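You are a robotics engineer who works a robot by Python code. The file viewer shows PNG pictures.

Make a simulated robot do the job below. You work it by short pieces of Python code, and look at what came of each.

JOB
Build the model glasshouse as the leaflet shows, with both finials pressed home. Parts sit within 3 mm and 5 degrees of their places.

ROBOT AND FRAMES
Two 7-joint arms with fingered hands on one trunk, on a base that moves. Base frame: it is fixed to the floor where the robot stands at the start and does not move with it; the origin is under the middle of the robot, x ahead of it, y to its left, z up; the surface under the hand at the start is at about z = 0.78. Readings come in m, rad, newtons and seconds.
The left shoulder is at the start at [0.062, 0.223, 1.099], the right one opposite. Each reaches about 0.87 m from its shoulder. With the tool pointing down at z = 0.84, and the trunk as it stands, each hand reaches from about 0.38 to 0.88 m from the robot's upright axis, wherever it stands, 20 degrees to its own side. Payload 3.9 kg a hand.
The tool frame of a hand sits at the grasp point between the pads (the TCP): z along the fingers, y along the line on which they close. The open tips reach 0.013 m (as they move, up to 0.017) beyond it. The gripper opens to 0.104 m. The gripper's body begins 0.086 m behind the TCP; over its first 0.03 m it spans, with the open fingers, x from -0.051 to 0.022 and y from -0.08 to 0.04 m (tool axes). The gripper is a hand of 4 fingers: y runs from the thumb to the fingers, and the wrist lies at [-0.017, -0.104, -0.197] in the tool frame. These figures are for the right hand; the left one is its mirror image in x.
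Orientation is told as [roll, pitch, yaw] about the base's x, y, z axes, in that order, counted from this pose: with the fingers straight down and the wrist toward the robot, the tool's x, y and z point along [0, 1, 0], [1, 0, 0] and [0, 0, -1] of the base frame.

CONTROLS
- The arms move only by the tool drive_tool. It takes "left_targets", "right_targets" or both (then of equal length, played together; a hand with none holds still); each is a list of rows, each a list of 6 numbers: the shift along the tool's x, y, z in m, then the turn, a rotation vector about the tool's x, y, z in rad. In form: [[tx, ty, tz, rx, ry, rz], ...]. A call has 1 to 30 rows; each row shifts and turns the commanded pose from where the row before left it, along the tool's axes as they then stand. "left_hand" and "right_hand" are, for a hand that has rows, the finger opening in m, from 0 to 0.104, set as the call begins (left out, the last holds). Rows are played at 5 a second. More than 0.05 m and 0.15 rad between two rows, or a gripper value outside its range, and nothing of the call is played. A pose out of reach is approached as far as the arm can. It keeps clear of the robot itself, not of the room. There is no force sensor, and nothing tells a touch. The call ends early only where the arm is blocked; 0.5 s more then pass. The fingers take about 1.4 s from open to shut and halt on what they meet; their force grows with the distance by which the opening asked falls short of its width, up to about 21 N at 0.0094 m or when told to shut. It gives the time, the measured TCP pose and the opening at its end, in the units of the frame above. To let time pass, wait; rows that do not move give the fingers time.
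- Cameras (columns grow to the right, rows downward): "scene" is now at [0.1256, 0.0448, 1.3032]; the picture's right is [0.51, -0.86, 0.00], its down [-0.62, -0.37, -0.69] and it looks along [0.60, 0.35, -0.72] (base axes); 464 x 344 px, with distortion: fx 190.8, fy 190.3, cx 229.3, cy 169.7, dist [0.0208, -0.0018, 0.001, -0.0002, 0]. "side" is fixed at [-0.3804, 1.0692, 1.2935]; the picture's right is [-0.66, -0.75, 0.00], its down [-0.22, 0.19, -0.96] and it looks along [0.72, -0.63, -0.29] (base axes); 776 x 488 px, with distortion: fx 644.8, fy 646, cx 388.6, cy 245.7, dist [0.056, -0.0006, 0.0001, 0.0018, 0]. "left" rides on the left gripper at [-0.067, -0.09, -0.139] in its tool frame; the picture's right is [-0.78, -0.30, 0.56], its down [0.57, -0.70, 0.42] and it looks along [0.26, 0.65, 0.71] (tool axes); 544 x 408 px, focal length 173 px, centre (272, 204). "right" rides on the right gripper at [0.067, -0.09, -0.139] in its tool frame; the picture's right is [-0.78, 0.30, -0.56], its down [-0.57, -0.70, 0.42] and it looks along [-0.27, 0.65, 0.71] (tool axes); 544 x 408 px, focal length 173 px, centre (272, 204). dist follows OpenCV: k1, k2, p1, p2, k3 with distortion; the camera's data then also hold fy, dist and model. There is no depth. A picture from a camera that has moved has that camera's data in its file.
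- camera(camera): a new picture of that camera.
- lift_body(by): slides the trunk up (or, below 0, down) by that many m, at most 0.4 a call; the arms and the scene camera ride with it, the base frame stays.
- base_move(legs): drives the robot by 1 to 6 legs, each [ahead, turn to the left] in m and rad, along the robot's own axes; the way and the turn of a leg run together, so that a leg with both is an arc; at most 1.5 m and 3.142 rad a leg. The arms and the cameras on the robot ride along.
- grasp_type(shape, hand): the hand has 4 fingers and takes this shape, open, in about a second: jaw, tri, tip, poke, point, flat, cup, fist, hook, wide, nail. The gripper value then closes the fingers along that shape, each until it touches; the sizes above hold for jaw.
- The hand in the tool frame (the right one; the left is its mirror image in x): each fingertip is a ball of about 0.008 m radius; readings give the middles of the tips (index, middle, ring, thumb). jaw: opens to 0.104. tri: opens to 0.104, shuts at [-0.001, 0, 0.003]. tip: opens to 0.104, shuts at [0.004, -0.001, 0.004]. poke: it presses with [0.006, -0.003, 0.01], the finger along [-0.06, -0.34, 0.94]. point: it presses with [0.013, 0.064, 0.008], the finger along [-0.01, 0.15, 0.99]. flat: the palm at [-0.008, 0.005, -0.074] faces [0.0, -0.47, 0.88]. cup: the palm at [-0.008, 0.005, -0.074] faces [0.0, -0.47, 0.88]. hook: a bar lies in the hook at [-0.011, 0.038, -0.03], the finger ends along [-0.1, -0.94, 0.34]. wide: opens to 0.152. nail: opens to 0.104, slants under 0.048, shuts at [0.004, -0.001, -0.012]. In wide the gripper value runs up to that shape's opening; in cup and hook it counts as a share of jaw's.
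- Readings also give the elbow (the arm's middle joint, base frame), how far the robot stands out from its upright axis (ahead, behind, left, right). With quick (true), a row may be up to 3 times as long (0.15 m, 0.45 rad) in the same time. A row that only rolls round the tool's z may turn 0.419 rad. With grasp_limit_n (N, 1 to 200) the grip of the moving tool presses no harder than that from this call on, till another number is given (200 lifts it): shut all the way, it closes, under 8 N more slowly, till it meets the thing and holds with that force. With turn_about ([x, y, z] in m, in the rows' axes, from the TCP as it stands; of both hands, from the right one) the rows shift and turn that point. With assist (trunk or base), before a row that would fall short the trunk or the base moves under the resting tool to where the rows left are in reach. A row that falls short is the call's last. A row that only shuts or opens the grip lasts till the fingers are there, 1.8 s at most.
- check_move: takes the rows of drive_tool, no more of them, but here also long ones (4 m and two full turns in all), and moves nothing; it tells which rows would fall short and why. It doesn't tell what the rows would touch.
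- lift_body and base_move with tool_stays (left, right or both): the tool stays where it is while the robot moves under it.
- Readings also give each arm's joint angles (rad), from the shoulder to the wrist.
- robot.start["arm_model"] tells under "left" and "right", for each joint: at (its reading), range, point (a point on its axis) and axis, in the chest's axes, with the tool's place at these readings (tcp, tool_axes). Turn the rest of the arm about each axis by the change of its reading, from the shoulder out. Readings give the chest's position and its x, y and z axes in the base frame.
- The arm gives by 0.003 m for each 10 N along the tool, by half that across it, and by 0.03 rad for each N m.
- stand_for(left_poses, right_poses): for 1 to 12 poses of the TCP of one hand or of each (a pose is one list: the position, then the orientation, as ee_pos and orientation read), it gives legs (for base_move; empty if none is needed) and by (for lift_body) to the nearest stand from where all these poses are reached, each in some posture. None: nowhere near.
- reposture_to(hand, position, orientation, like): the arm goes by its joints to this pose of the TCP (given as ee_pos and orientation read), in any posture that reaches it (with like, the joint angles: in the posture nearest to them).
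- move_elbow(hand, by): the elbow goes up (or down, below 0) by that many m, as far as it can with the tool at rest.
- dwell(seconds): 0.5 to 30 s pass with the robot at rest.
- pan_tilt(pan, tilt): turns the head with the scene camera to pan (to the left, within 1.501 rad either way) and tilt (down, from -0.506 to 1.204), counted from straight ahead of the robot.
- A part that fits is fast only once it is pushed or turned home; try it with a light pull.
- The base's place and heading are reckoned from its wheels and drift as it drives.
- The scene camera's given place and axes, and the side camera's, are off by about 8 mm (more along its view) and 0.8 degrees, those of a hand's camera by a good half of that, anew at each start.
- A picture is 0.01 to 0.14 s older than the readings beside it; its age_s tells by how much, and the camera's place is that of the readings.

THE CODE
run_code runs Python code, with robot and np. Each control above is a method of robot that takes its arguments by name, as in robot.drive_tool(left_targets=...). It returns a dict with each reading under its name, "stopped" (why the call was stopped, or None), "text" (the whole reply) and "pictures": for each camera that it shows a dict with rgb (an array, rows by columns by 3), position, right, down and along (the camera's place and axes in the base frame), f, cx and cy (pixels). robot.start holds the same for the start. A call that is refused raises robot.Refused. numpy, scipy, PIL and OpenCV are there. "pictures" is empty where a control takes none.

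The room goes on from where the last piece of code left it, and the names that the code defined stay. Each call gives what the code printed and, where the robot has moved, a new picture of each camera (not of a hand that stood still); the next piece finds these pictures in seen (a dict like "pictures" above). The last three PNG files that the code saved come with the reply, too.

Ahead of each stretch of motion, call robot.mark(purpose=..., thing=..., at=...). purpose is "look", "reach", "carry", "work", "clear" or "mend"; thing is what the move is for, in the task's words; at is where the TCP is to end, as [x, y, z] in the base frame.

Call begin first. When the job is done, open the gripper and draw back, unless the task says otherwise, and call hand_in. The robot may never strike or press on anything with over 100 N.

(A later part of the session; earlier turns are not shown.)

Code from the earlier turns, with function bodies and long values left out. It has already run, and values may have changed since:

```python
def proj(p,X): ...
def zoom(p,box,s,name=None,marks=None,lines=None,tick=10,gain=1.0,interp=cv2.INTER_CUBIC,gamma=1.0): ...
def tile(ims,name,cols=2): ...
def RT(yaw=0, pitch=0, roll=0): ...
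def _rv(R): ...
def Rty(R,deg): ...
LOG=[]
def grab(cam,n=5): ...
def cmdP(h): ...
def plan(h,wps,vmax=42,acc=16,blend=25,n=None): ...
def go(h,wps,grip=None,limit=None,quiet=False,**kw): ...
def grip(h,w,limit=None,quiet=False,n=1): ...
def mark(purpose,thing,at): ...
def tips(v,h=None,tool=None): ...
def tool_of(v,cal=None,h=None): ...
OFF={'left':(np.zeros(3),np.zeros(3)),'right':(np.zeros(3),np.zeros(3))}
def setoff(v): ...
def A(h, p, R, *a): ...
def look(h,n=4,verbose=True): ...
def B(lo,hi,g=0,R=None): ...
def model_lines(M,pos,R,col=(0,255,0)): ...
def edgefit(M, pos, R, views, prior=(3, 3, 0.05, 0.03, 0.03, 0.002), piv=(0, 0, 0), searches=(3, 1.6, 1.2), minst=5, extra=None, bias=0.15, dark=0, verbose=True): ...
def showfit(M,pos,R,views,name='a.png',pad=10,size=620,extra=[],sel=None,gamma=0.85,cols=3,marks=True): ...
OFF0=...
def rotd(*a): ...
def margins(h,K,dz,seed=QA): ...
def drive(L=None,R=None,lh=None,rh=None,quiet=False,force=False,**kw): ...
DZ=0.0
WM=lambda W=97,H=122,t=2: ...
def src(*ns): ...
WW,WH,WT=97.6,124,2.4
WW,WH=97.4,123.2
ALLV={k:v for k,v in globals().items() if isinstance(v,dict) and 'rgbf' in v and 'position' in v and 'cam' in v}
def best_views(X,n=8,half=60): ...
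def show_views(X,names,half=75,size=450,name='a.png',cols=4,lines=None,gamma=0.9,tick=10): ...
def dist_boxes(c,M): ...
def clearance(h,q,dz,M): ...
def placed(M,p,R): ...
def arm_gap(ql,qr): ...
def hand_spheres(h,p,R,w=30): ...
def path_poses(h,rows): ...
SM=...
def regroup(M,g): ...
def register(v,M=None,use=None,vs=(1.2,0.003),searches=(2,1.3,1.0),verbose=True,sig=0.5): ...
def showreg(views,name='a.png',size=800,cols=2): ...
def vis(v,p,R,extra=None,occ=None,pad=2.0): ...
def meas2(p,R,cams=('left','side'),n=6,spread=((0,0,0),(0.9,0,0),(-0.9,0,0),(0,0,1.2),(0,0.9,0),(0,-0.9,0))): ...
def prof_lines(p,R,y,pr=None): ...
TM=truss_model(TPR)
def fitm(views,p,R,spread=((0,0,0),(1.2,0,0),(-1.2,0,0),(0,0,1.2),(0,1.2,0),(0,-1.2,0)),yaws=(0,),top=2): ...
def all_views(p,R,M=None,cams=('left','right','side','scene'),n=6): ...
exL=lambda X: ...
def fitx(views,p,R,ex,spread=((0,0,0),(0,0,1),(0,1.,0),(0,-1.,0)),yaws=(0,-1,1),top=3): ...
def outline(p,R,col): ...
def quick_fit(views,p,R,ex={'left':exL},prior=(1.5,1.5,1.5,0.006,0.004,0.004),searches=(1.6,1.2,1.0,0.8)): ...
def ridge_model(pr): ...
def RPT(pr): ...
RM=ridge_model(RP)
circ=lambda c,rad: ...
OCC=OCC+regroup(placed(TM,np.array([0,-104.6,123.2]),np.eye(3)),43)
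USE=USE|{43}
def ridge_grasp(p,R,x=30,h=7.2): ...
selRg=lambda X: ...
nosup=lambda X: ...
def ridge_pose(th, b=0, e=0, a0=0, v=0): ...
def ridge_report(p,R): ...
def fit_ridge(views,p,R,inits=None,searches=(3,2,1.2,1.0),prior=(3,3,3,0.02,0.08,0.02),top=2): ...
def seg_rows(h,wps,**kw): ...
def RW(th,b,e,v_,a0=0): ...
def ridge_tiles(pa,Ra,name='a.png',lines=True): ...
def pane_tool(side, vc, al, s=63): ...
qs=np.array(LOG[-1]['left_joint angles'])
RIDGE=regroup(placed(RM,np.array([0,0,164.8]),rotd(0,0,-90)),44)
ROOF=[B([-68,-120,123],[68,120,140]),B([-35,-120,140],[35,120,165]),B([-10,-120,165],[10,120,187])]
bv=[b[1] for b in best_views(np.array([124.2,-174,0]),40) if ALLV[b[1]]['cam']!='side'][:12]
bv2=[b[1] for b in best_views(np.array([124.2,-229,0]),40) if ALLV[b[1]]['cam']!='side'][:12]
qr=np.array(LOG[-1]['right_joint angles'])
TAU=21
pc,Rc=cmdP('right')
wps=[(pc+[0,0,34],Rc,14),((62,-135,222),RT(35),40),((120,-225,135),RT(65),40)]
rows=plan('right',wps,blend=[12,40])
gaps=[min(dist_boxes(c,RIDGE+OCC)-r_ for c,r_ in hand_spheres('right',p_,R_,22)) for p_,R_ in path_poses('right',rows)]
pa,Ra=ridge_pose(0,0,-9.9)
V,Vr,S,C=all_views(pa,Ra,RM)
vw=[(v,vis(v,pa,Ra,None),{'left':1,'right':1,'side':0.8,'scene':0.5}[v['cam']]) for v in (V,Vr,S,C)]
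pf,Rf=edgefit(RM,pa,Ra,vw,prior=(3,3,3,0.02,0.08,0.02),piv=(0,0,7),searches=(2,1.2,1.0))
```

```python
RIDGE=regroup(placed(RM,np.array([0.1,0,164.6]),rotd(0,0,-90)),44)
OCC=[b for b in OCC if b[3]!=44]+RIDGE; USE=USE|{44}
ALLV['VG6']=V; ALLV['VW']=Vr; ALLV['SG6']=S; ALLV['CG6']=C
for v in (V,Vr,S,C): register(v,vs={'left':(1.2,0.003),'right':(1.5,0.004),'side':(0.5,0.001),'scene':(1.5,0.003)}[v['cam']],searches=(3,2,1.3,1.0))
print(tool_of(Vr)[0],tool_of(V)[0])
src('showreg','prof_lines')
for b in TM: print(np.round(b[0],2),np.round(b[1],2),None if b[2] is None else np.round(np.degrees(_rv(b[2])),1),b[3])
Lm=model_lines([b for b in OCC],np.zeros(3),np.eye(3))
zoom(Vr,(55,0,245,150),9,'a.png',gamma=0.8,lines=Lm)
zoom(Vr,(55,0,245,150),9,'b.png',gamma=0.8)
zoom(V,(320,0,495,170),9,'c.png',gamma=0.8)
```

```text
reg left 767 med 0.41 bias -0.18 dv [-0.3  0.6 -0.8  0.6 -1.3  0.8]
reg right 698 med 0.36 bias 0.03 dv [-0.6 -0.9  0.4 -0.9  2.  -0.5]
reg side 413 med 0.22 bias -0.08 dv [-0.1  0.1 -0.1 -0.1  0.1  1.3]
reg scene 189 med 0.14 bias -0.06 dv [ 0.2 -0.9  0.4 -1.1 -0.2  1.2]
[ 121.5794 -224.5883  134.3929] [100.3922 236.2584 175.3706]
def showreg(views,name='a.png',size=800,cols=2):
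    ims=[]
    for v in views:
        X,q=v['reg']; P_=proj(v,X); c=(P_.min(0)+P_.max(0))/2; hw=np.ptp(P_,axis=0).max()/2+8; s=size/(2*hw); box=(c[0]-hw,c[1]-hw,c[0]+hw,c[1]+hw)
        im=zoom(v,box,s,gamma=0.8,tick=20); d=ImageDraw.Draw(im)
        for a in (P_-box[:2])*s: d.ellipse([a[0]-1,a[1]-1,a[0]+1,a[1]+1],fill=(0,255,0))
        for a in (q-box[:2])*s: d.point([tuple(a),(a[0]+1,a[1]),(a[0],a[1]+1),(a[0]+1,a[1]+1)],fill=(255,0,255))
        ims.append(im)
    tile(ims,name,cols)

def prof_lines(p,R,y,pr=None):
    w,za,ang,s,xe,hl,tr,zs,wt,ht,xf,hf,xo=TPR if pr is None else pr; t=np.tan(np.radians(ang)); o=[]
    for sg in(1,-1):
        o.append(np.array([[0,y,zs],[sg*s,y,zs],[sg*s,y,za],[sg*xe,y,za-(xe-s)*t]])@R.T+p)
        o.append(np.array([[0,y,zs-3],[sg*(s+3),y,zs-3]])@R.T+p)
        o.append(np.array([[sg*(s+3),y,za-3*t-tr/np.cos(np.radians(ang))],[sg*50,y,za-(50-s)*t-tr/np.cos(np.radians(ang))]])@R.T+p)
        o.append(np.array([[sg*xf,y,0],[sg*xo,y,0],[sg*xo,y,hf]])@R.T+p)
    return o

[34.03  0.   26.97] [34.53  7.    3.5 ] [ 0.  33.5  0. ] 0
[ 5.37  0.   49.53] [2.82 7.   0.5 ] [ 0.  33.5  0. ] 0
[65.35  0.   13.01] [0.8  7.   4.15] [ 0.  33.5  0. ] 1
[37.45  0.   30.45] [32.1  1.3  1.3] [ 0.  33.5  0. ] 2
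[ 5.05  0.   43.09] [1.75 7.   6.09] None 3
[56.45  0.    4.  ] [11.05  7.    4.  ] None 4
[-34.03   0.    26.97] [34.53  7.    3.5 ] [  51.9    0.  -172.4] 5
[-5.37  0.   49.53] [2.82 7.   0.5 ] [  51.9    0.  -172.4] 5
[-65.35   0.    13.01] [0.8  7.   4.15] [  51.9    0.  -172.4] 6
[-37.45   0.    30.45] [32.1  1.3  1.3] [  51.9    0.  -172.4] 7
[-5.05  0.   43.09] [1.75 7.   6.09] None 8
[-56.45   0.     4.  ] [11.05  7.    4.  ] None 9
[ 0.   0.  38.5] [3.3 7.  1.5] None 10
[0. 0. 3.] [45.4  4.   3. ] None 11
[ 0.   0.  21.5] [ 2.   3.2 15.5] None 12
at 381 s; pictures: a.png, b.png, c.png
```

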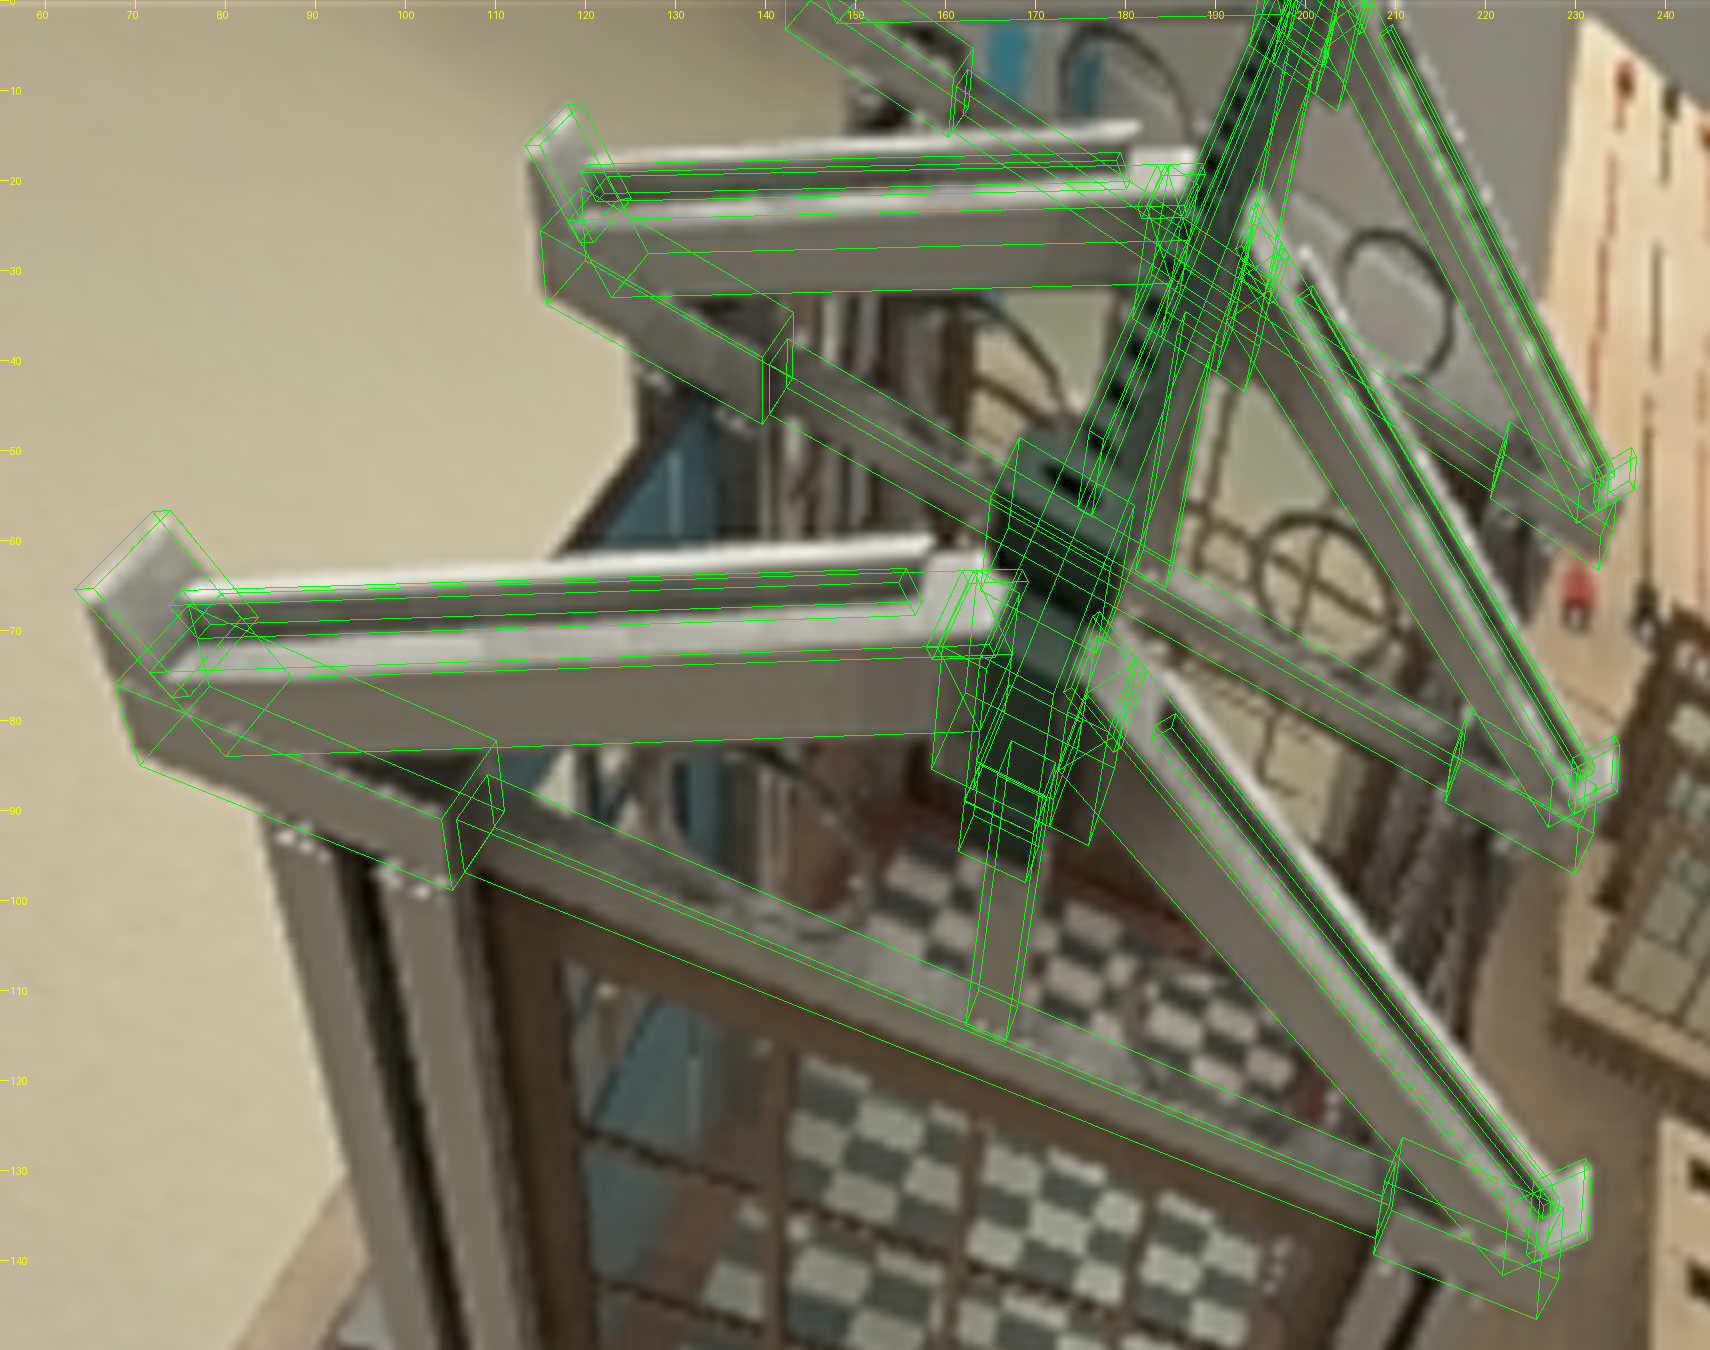

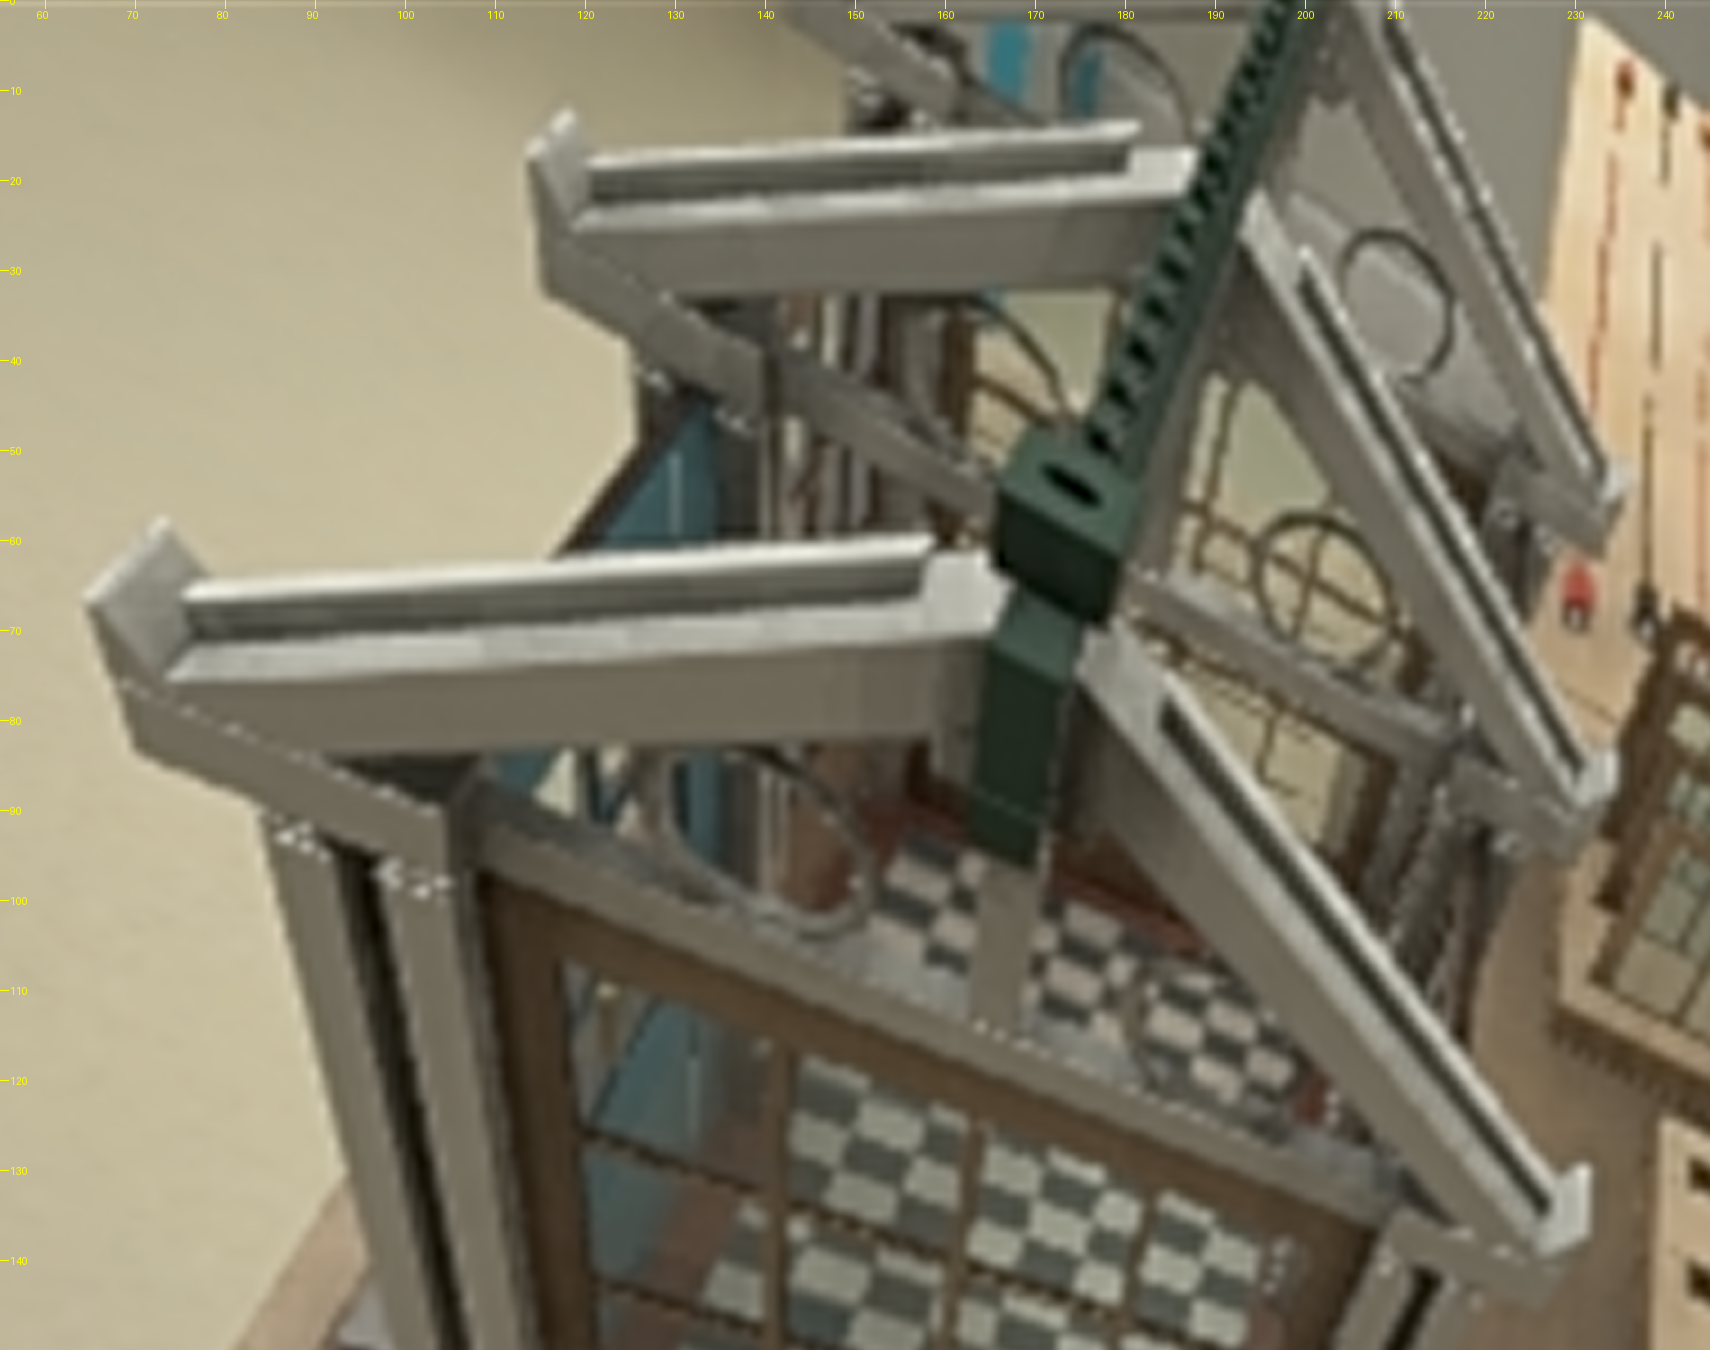

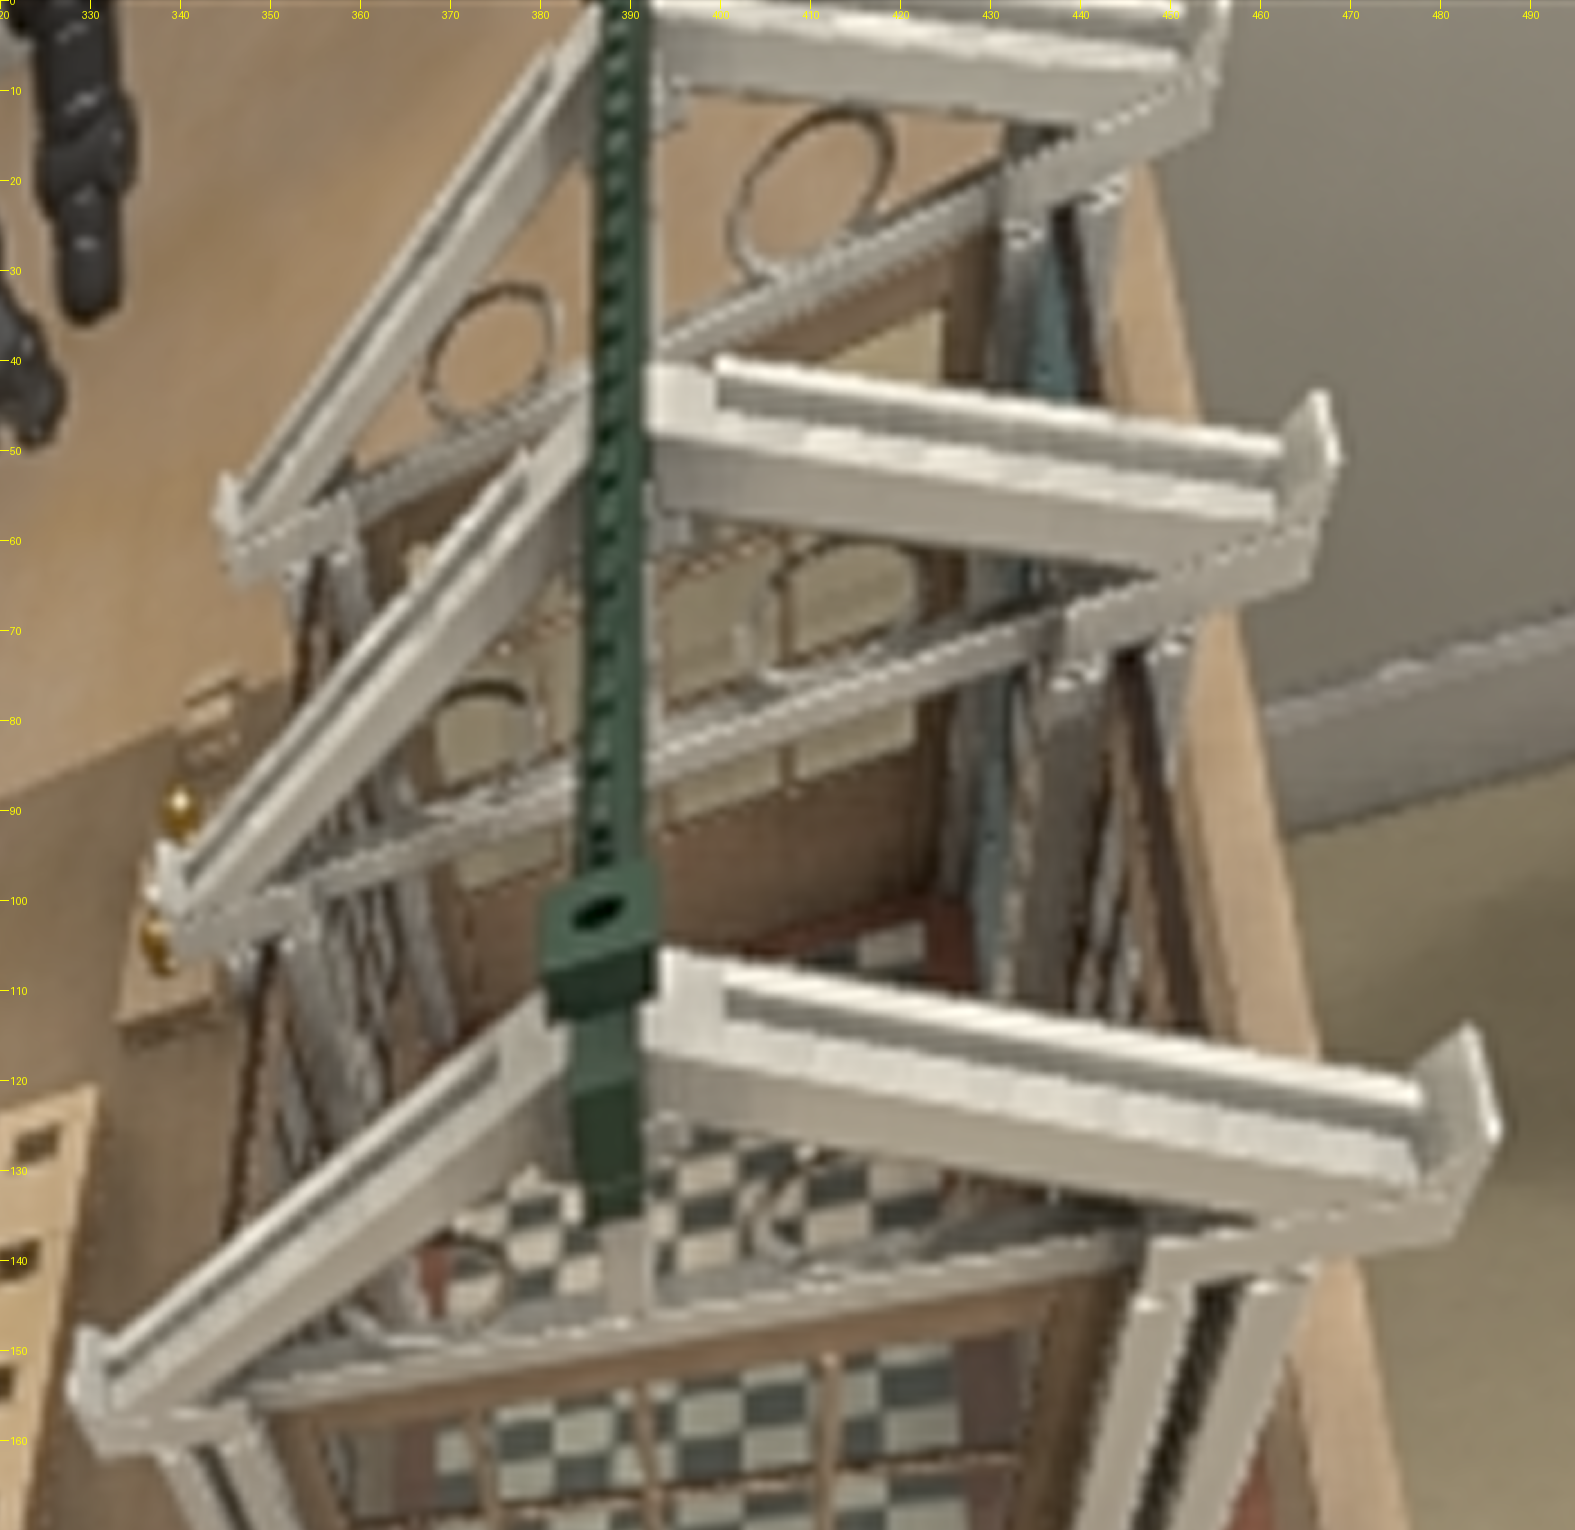

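```python
import matplotlib; matplotlib.use('Agg'); import matplotlib.pyplot as plt
from scipy.ndimage import map_coordinates, gaussian_filter1d
SL=np.radians(33.5); XE=63.5; ZL=123.2+51.5-(XE-3.3)*np.tan(SL); print(ZL)
def raf(side,s,y,h):  # s up the slope from the lip corner, y = v, h normal to the rafter
    s,y,h=np.broadcast_arrays(s,y,h)
    return np.stack([side*(XE-s*np.cos(SL)+h*np.sin(SL)),y,ZL+s*np.sin(SL)+h*np.cos(SL)],-1)
def samp(v,X):
    q=proj(v,X.reshape(-1,3)); g=v['rgbf'].mean(2); return map_coordinates(g,[q[:,1],q[:,0]],order=3,mode='nearest').reshape(X.shape[:-1])
def cross_prof(v,side,vt,s0=10,s1=55):
    hs=np.arange(-14,12,0.05); I=samp(v,raf(side,np.linspace(s0,s1,60)[:,None],vt,hs[None,:])).mean(0)
    c=v['position']; hc=(side*c[0]-XE)*np.sin(SL)+(c[2]-ZL)*np.cos(SL); k=hc/(c[1]-vt)
    return hs,I,k
fig,ax=plt.subplots(3,4,figsize=(18,11)); 
for i,(v,side) in enumerate(((V,-1),(V,1),(Vr,-1),(Vr,1))):
    for j,vt in enumerate((104.8,0,-104.6)):
        hs,I,k=cross_prof(v,side,vt); d=np.gradient(gaussian_filter1d(I,3),hs); a=np.abs(d)
        pk=[(round(hs[m],2),round(d[m])) for m in range(1,len(a)-1) if a[m]>a[m-1] and a[m]>=a[m+1] and a[m]>8]
        print(v['cam'],side,vt,'k %.3f'%k,[(float(a_),b_) for a_,b_ in pk]); ax[j,i].plot(hs,I); ax[j,i].set_title('%s %d %g k=%.2f'%(v['cam'],side,vt,k)); ax[j,i].grid()
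plt.tight_layout(); plt.savefig('a.png',dpi=80); plt.close()
```

```text
Traceback (most recent call last):
  File "code237", line 1, in <module>
    import matplotlib; matplotlib.use('Agg'); import matplotlib.pyplot as plt
    ^^^^^^^^^^^^^^^^^
ModuleNotFoundError: No module named 'matplotlib'
at 381 s; pictures: none, as the robot has not moved
```

```python
from scipy.ndimage import map_coordinates, gaussian_filter1d
SL=np.radians(33.5); XE=63.5; ZL=123.2+51.5-(XE-3.3)*np.tan(SL); print(ZL)
def raf(side,s,y,h):  # s up the slope from the lip corner, y = v, h normal to the rafter
    s,y,h=np.broadcast_arrays(s,y,h)
    return np.stack([side*(XE-s*np.cos(SL)+h*np.sin(SL)),y,ZL+s*np.sin(SL)+h*np.cos(SL)],-1)
def samp(v,X):
    q=proj(v,X.reshape(-1,3)); g=v['rgbf'].mean(2); return map_coordinates(g,[q[:,1],q[:,0]],order=3,mode='nearest').reshape(X.shape[:-1])
def cross_prof(v,side,vt,s0=10,s1=55):
    hs=np.arange(-16,12,0.05); I=samp(v,raf(side,np.linspace(s0,s1,60)[:,None],vt,hs[None,:])).mean(0)
    c=v['position']; hc=(side*c[0]-XE)*np.sin(SL)+(c[2]-ZL)*np.cos(SL); k=hc/(c[1]-vt)
    return hs,I,k
for i,(v,side) in enumerate(((V,-1),(Vr,-1),(V,1),(Vr,1),(ALLV['VG2'],-1),(S,-1))):
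    for j,vt in enumerate((104.8,0,-104.6)):
        hs,I,k=cross_prof(v,side,vt); d=np.gradient(gaussian_filter1d(I,3),hs); a=np.abs(d)
        pk=[(round(hs[m],2),round(d[m])) for m in range(1,len(a)-1) if a[m]>a[m-1] and a[m]>=a[m+1] and a[m]>10]
        print(v['cam'],side,vt,'k %.3f'%k,[(float(a_),b_) for a_,b_ in pk])
```

```text
134.85448921601937
left -1 104.8 k 0.760 [(-13.35, 44), (-6.3, 44), (-1.25, -68), (2.1, 75), (4.9, -105)]
left -1 0 k 0.460 [(-12.3, -13), (-10.75, 58), (-4.1, 51), (-0.75, -71), (2.6, 69), (4.35, -98)]
left -1 -104.6 k 0.330 [(-9.35, 40), (-3.45, 41), (-0.6, -80), (1.35, 18)]
right -1 104.8 k -0.191 [(-8.95, -11), (-7.7, 18)]
right -1 0 k -0.263 [(-8.95, 17), (-1.95, 57), (0.0, -83), (3.25, 94), (4.65, -73)]
right -1 -104.6 k -0.420 [(-10.45, 27), (-3.2, 60), (-0.25, -85), (1.2, 11), (3.1, 105), (4.9, -74)]
left 1 104.8 k 0.683 [(-13.0, 30), (-6.05, 22), (-1.15, -41), (1.9, 57), (4.5, -70)]
left 1 0 k 0.414 [(-10.75, 35), (-3.95, 29), (-0.8, -46), (1.95, 43), (4.4, -52)]
left 1 -104.6 k 0.297 [(-9.5, 20), (-3.45, 22), (-0.8, -40), (1.95, 38), (4.25, -26)]
right 1 104.8 k -0.247 [(-2.45, 23), (0.1, -40), (2.85, 49), (5.25, -14)]
right 1 0 k -0.340 [(-2.6, 32), (0.0, -54), (2.75, 64), (4.95, -52)]
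right 1 -104.6 k -0.544 [(-14.55, -13), (-11.3, 21), (-3.85, 27), (0.1, -56), (3.1, 73), (5.3, -71)]
right -1 104.8 k -2.541 [(-3.7, -38), (-0.6, 59)]
right -1 0 k 4.418 [(-1.75, 12)]
right -1 -104.6 k 1.183 [(-15.7, 14), (-9.45, 23), (-1.55, -37), (1.45, 48), (7.8, -41)]
side -1 104.8 k 0.623 [(-12.05, 27), (-5.5, 22), (-1.3, -39), (1.75, 53), (4.5, -56)]
side -1 0 k 0.559 [(-11.35, 22), (-5.05, 26), (-1.1, -36), (1.8, 39), (4.55, -39)]
side -1 -104.6 k 0.507 [(-10.95, 20), (-4.95, 24), (-1.35, -34), (1.6, 37), (4.35, -35), (8.7, -17)]
at 381 s; pictures: none, as the robot has not moved
```

```python
def fix_ribs(M):
    o=[]
    for c,hs,Rb,g in M:
        if np.allclose(hs,[32.1,1.3,1.3],atol=0.05): n_=Rb[:,2]*np.sign(Rb[2,2]); o.append((c+n_*0.55,np.array([32.1,1.2,1.85]),Rb,g))
        else: o.append((c,hs,Rb,g))
    return o
TM=fix_ribs(TM); OCC=fix_ribs(OCC)
for v in (V,Vr,S,C): register(v,vs={'left':(1.2,0.003),'right':(1.5,0.004),'side':(0.5,0.001),'scene':(1.5,0.003)}[v['cam']],searches=(1.5,1.0))
print(WW,WH,WT)
PW,PH,PT=101.2,69.0,2.2
PANE=lambda: WM(PW,PH,PT)
PV=[175.5,213.3,251,289.1]
vg=ALLV['VG2']
for i in range(4):
    sel=lambda X:X[:,2]>13
    def selV(X,i=i):
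        q=proj(V,X+[164.8,PV[i],-19.7]); return (X[:,2]>13)&((q[:,0]>284)|(i==3))
    vs=[(V,selV),(S,sel,0.8)]+([(vg,lambda X:X[:,2]>(13 if i>1 else 45))] if i>0 else [])
    p_,R_=edgefit(PANE(),[164.8,PV[i],-19.7],np.eye(3),vs,prior=(2,1,1,0.03,0.003,0.01),piv=(0,0,12),searches=(1.5,1.0))
    print(i,'top centre',np.round(p_+R_@[0,0,PH],2))
    if i in(0,3): showfit(PANE(),p_,R_,vs,'ab'[i//3]+'.png')
```

```text
reg left 788 med 0.38 bias -0.14 dv [-0.2  0.5 -0.5  0.7 -0.9  1. ]
reg right 701 med 0.39 bias 0.07 dv [-0.8 -0.7  0.2 -0.7  2.4  0.4]
reg side 412 med 0.22 bias -0.09 dv [-0.1  0.  -0.1 -0.1  0.   1.3]
reg scene 189 med 0.14 bias -0.06 dv [ 0.2 -0.9  0.4 -1.1 -0.2  1.2]
97.4 123.2 2.4
fit [165.16 174.75 -19.83] rot deg [ 0.38  0.03 -0.1 ] sd [0.36 0.54 0.31] [0.43 0.15 0.23] [('left', 24, 0.08, -0.04), ('side', 59, 0.11, 0.06)]
0 top centre [165.2  174.29  49.17]
fit [164.42 213.79 -19.08] rot deg [0.49 0.26 0.01] sd [0.16 0.27 0.14] [0.31 0.13 0.12] [('left', 21, 0.07, 0.26), ('side', 62, 0.13, -0.07), ('right', 38, 0.07, -0.01)]
1 top centre [164.73 213.2   49.91]
fit [164.64 251.2  -19.08] rot deg [0.1  0.16 0.2 ] sd [0.11 0.14 0.13] [0.19 0.11 0.11] [('left', 18, 0.09, 0.23), ('side', 63, 0.14, -0.08), ('right', 60, 0.08, -0.02)]
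2 top centre [164.83 251.09  49.92]
fit [164.56 289.14 -19.17] rot deg [0.42 0.18 0.03] sd [0.1  0.13 0.11] [0.18 0.1  0.08] [('left', 49, 0.08, -0.04), ('side', 64, 0.1, 0.01), ('right', 66, 0.04, -0.17)]
3 top centre [164.78 288.64  49.83]
at 381 s; pictures: a.png, b.png
```

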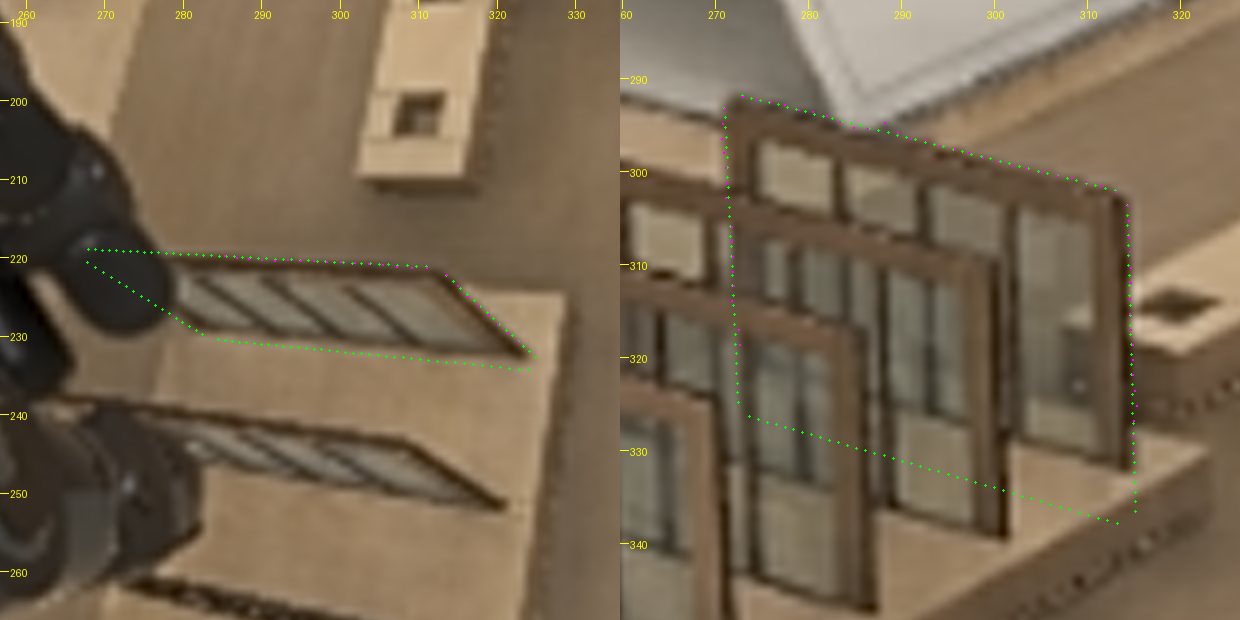

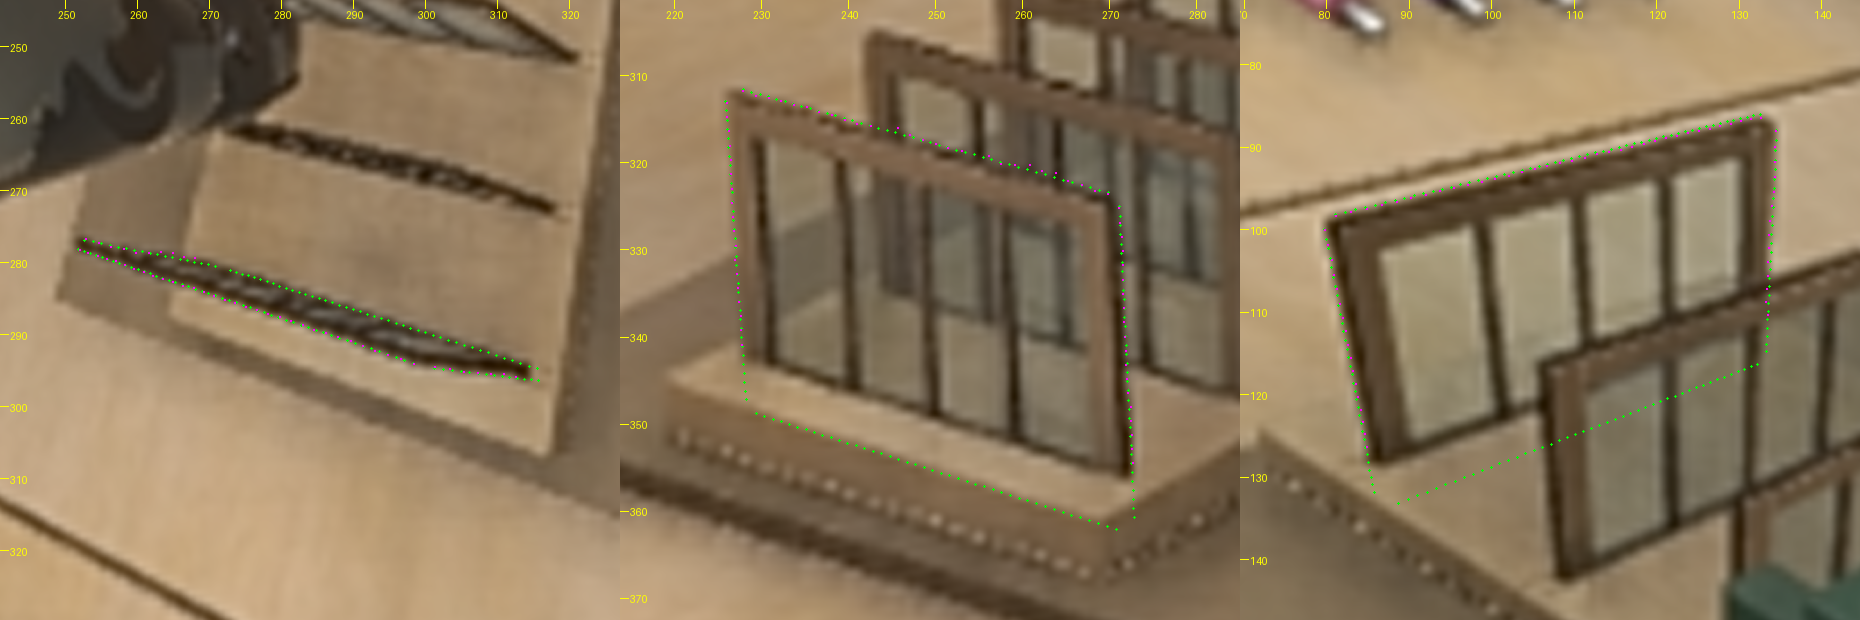

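```python
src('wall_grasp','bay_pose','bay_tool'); print(OFF0, OFF['left'])
PV=[175.2,213.2,251.1,288.8]; PTOP=49.8; PU=164.8
UG=[152,146,140,135]
def pane_grasp(i,up=0,dy=0): return np.array([UG[i],PV[i]-0.6+dy,PTOP-4.8+up]),Rty(RT(-90),TAU)
K={str(i)+n_:pane_grasp(i,u_) for i in range(4) for n_,u_ in(('',0),('up',25))}
m,Q=margins('left',K,DZ,qs)
for k,mm,q in zip(K,m,Q): print(k,round(mm,2),np.round(q,2),clearance('left',q,DZ,ROOF+SM))
RACKP=[B([PU-50.6,v_-1.2,-8],[PU+50.6,v_+1.2,PTOP]) for v_ in PV]
for w in (11,14,18): print(w,[round(min(dist_boxes(c,RACKP[1:2])-r_ for c,r_ in hand_spheres('left',*pane_grasp(0),w)),1)])
for i in range(4): print(robot.check_move(left_targets=plan('left',[pane_grasp(i,25),pane_grasp(i)]))['text'].split('\n')[0])
```

```text
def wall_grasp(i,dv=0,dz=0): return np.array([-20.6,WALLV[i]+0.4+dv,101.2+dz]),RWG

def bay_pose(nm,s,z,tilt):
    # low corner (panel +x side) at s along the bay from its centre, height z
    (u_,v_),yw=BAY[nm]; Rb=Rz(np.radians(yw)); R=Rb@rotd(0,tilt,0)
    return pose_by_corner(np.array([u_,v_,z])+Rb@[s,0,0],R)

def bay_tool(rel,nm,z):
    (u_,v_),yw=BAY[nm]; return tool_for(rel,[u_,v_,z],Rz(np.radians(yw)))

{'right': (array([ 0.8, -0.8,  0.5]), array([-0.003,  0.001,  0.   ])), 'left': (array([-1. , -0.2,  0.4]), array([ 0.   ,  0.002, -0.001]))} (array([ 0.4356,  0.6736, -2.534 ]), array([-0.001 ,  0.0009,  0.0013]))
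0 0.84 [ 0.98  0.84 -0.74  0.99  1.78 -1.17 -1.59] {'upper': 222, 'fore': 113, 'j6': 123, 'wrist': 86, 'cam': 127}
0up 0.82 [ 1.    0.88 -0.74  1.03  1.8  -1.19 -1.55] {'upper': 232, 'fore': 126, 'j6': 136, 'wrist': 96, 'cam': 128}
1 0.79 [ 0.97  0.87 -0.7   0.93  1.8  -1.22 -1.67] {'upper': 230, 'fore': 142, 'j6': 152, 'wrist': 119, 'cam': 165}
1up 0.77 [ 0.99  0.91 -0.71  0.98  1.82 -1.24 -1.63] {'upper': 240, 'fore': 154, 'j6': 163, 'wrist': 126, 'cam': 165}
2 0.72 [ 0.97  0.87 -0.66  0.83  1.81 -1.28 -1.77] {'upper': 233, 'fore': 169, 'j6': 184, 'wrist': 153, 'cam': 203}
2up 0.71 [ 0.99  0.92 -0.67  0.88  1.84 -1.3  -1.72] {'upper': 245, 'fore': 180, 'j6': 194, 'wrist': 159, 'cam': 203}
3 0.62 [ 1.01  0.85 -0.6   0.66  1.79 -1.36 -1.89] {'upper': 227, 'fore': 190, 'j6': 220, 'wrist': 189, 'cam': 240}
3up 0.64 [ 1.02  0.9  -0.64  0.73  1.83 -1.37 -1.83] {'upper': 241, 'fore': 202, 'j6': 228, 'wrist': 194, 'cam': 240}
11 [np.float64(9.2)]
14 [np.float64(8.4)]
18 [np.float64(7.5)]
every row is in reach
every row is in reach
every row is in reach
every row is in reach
at 381 s; pictures: scene, side
```

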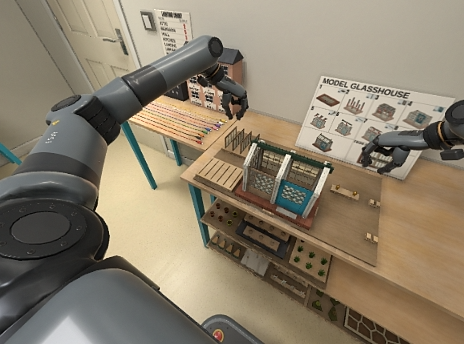

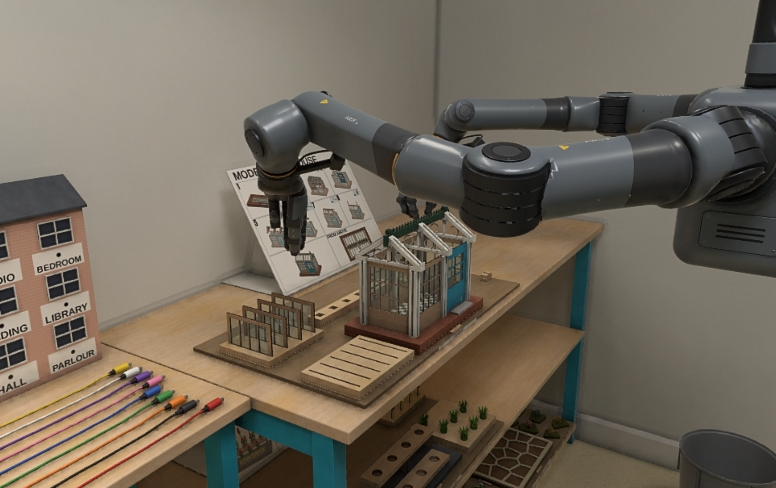

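```python
OFF['left']=(np.array([0.,0.5,-1.5]),np.array([0,0.001,0.0]))
mark('reach','roof pane',pane_grasp(0)[0])
go('left',[A('left',*pane_grasp(0,45),36),A('left',*pane_grasp(0,16),14)],grip=16,blend=14)
V=look('left',5,verbose=False); register(V); setoff(V); S=grab('side',5); register(S,vs=(0.5,0.001))
print(np.round(tips(V),1))
Lm=model_lines(RACKP,np.zeros(3),np.eye(3))
tp_=tips(V)
tile([zoom(V,(190,160,370,340),5,gamma=0.8,lines=Lm,marks=proj(V,tp_)),zoom(S,(240,240,340,340),9,gamma=0.8,lines=Lm,marks=proj(S,tp_))],'a.png')
```

```text
t 384.0 stopped None chest z 1.1623
  left cmd [152.  174.1  62.5] read-cmd [ 0.4  2.1 -0.4] mrad [2. 7. 0.] grip 0.0134 q [ 0.98  0.85 -0.72  1.01  1.77 -1.19 -1.57]
  right cmd [ 120. -225.  135.] read-cmd [0.3 0.7 1.1] mrad [ 1.  2. -3.] grip 0.0222 q [ 1.3   0.88 -1.16  1.32  1.84 -1.   -0.55]
left tool [151.12 177.    62.19] off [-0.88  2.9  -0.31] [0.4 5.2 0.3]
reg left 372 med 0.19 bias 0.03 dv [ 0.5  0.5 -1.7  0.   0.4 -1.7]
left tool [151.18 177.14  62.  ] off [-0.82  3.04 -0.5 ] [0.8 7.7 1. ]
reg side 230 med 0.21 bias -0.07 dv [ 0.1  0.   0.1  0.  -0.3  0.7]
[[144.6 160.2  55.3]
 [162.7 161.2  60.9]
 [160.5 183.7 123. ]
 [152.  193.   58.7]]
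at 384 s; pictures: scene, left, side, a.png
```

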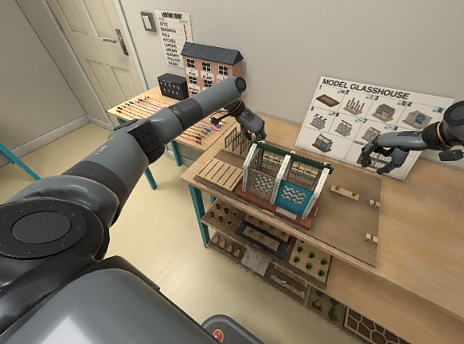

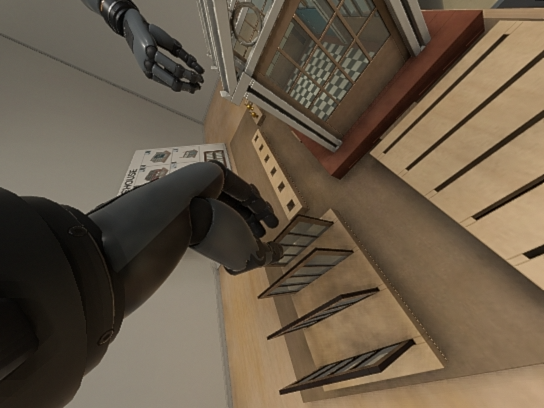

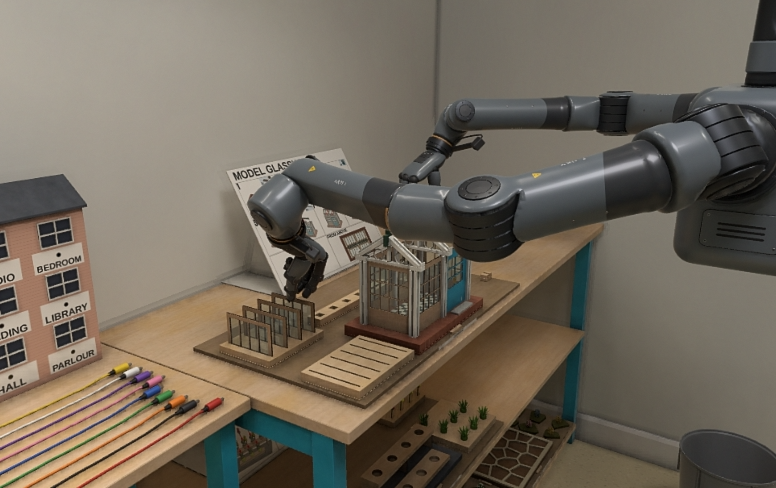

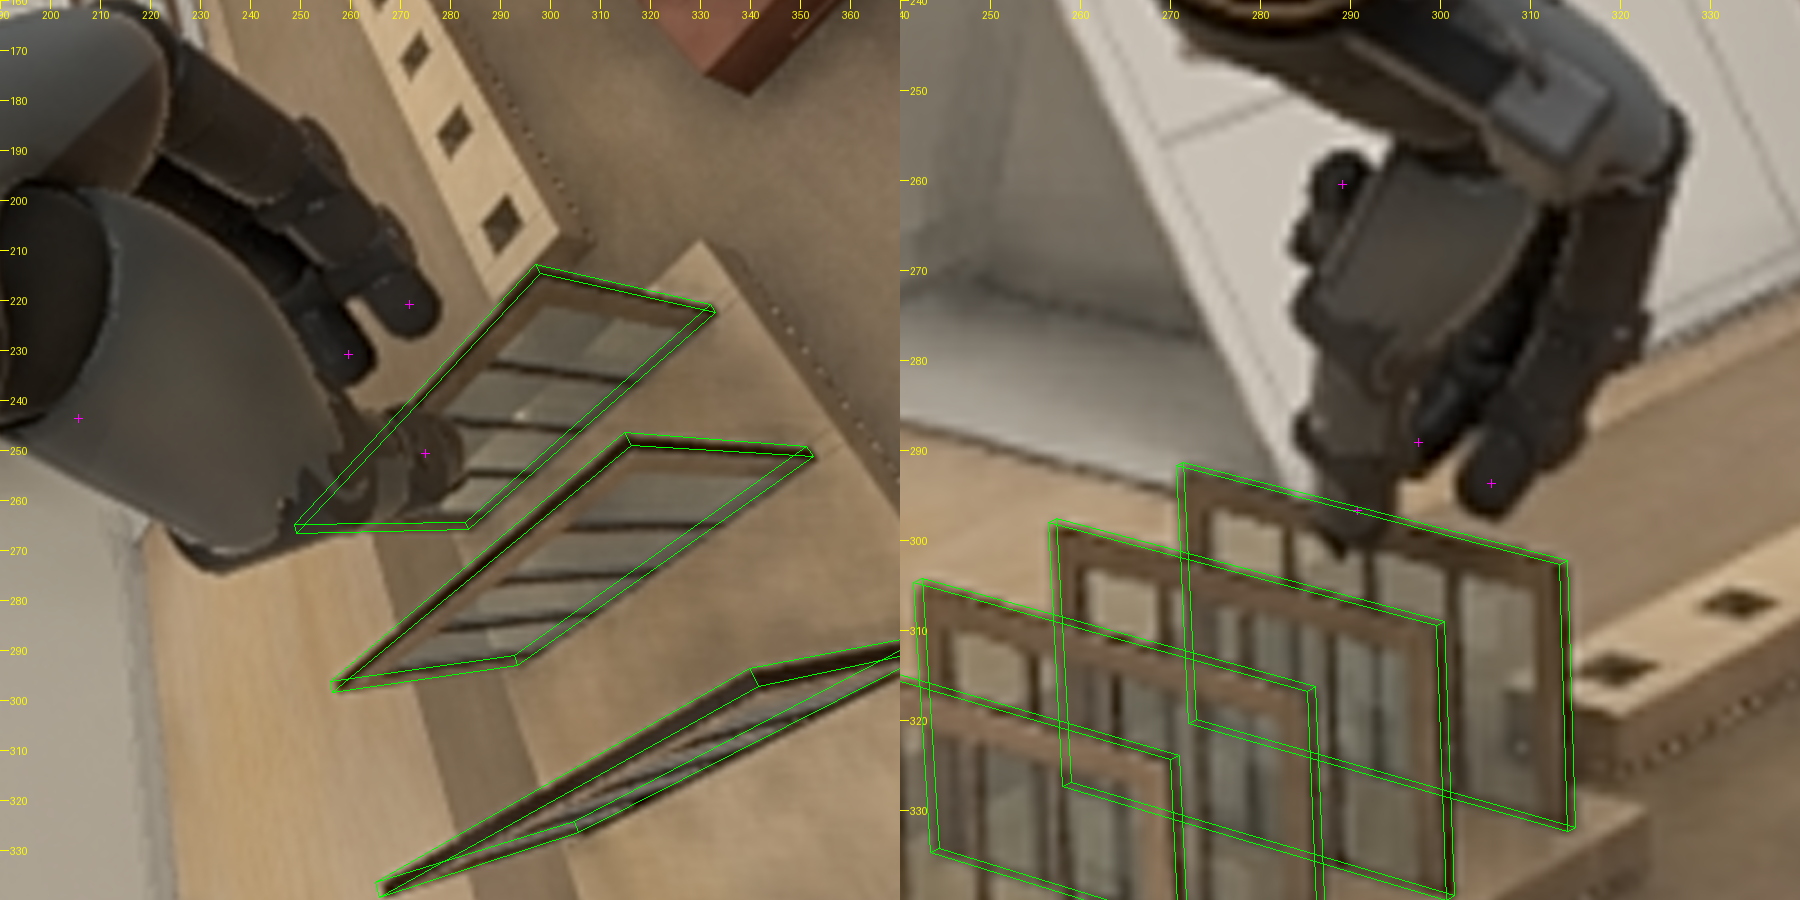

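```python
ALLV['VP0']=V
OFF['left']=(np.array([-0.7,2.0,-0.6]),np.array([0.0005,0.005,0.0005]))
go('left',[A('left',*pane_grasp(0))],vmax=9,acc=6,quiet=True)
V=look('left',3,verbose=False); register(V,verbose=False); setoff(V); print(np.round(tips(V),1))
dv_=tool_of(V)[0]-pane_grasp(0)[0]; print(dv_)
```

```text
left tool [152.97 173.51  44.15] off [ 0.27  0.91 -1.45] [-2.4  3.5  1.7]
left tool [153.15 173.37  44.76] off [ 0.45  0.77 -0.84] [1.  4.2 1. ]
[[146.6 156.5  38.1]
 [164.7 157.4  43.7]
 [162.  179.9 105.8]
 [154.  189.3  41.5]]
[ 1.153  -1.2268 -0.2376]
at 385 s; pictures: scene, left, side
```

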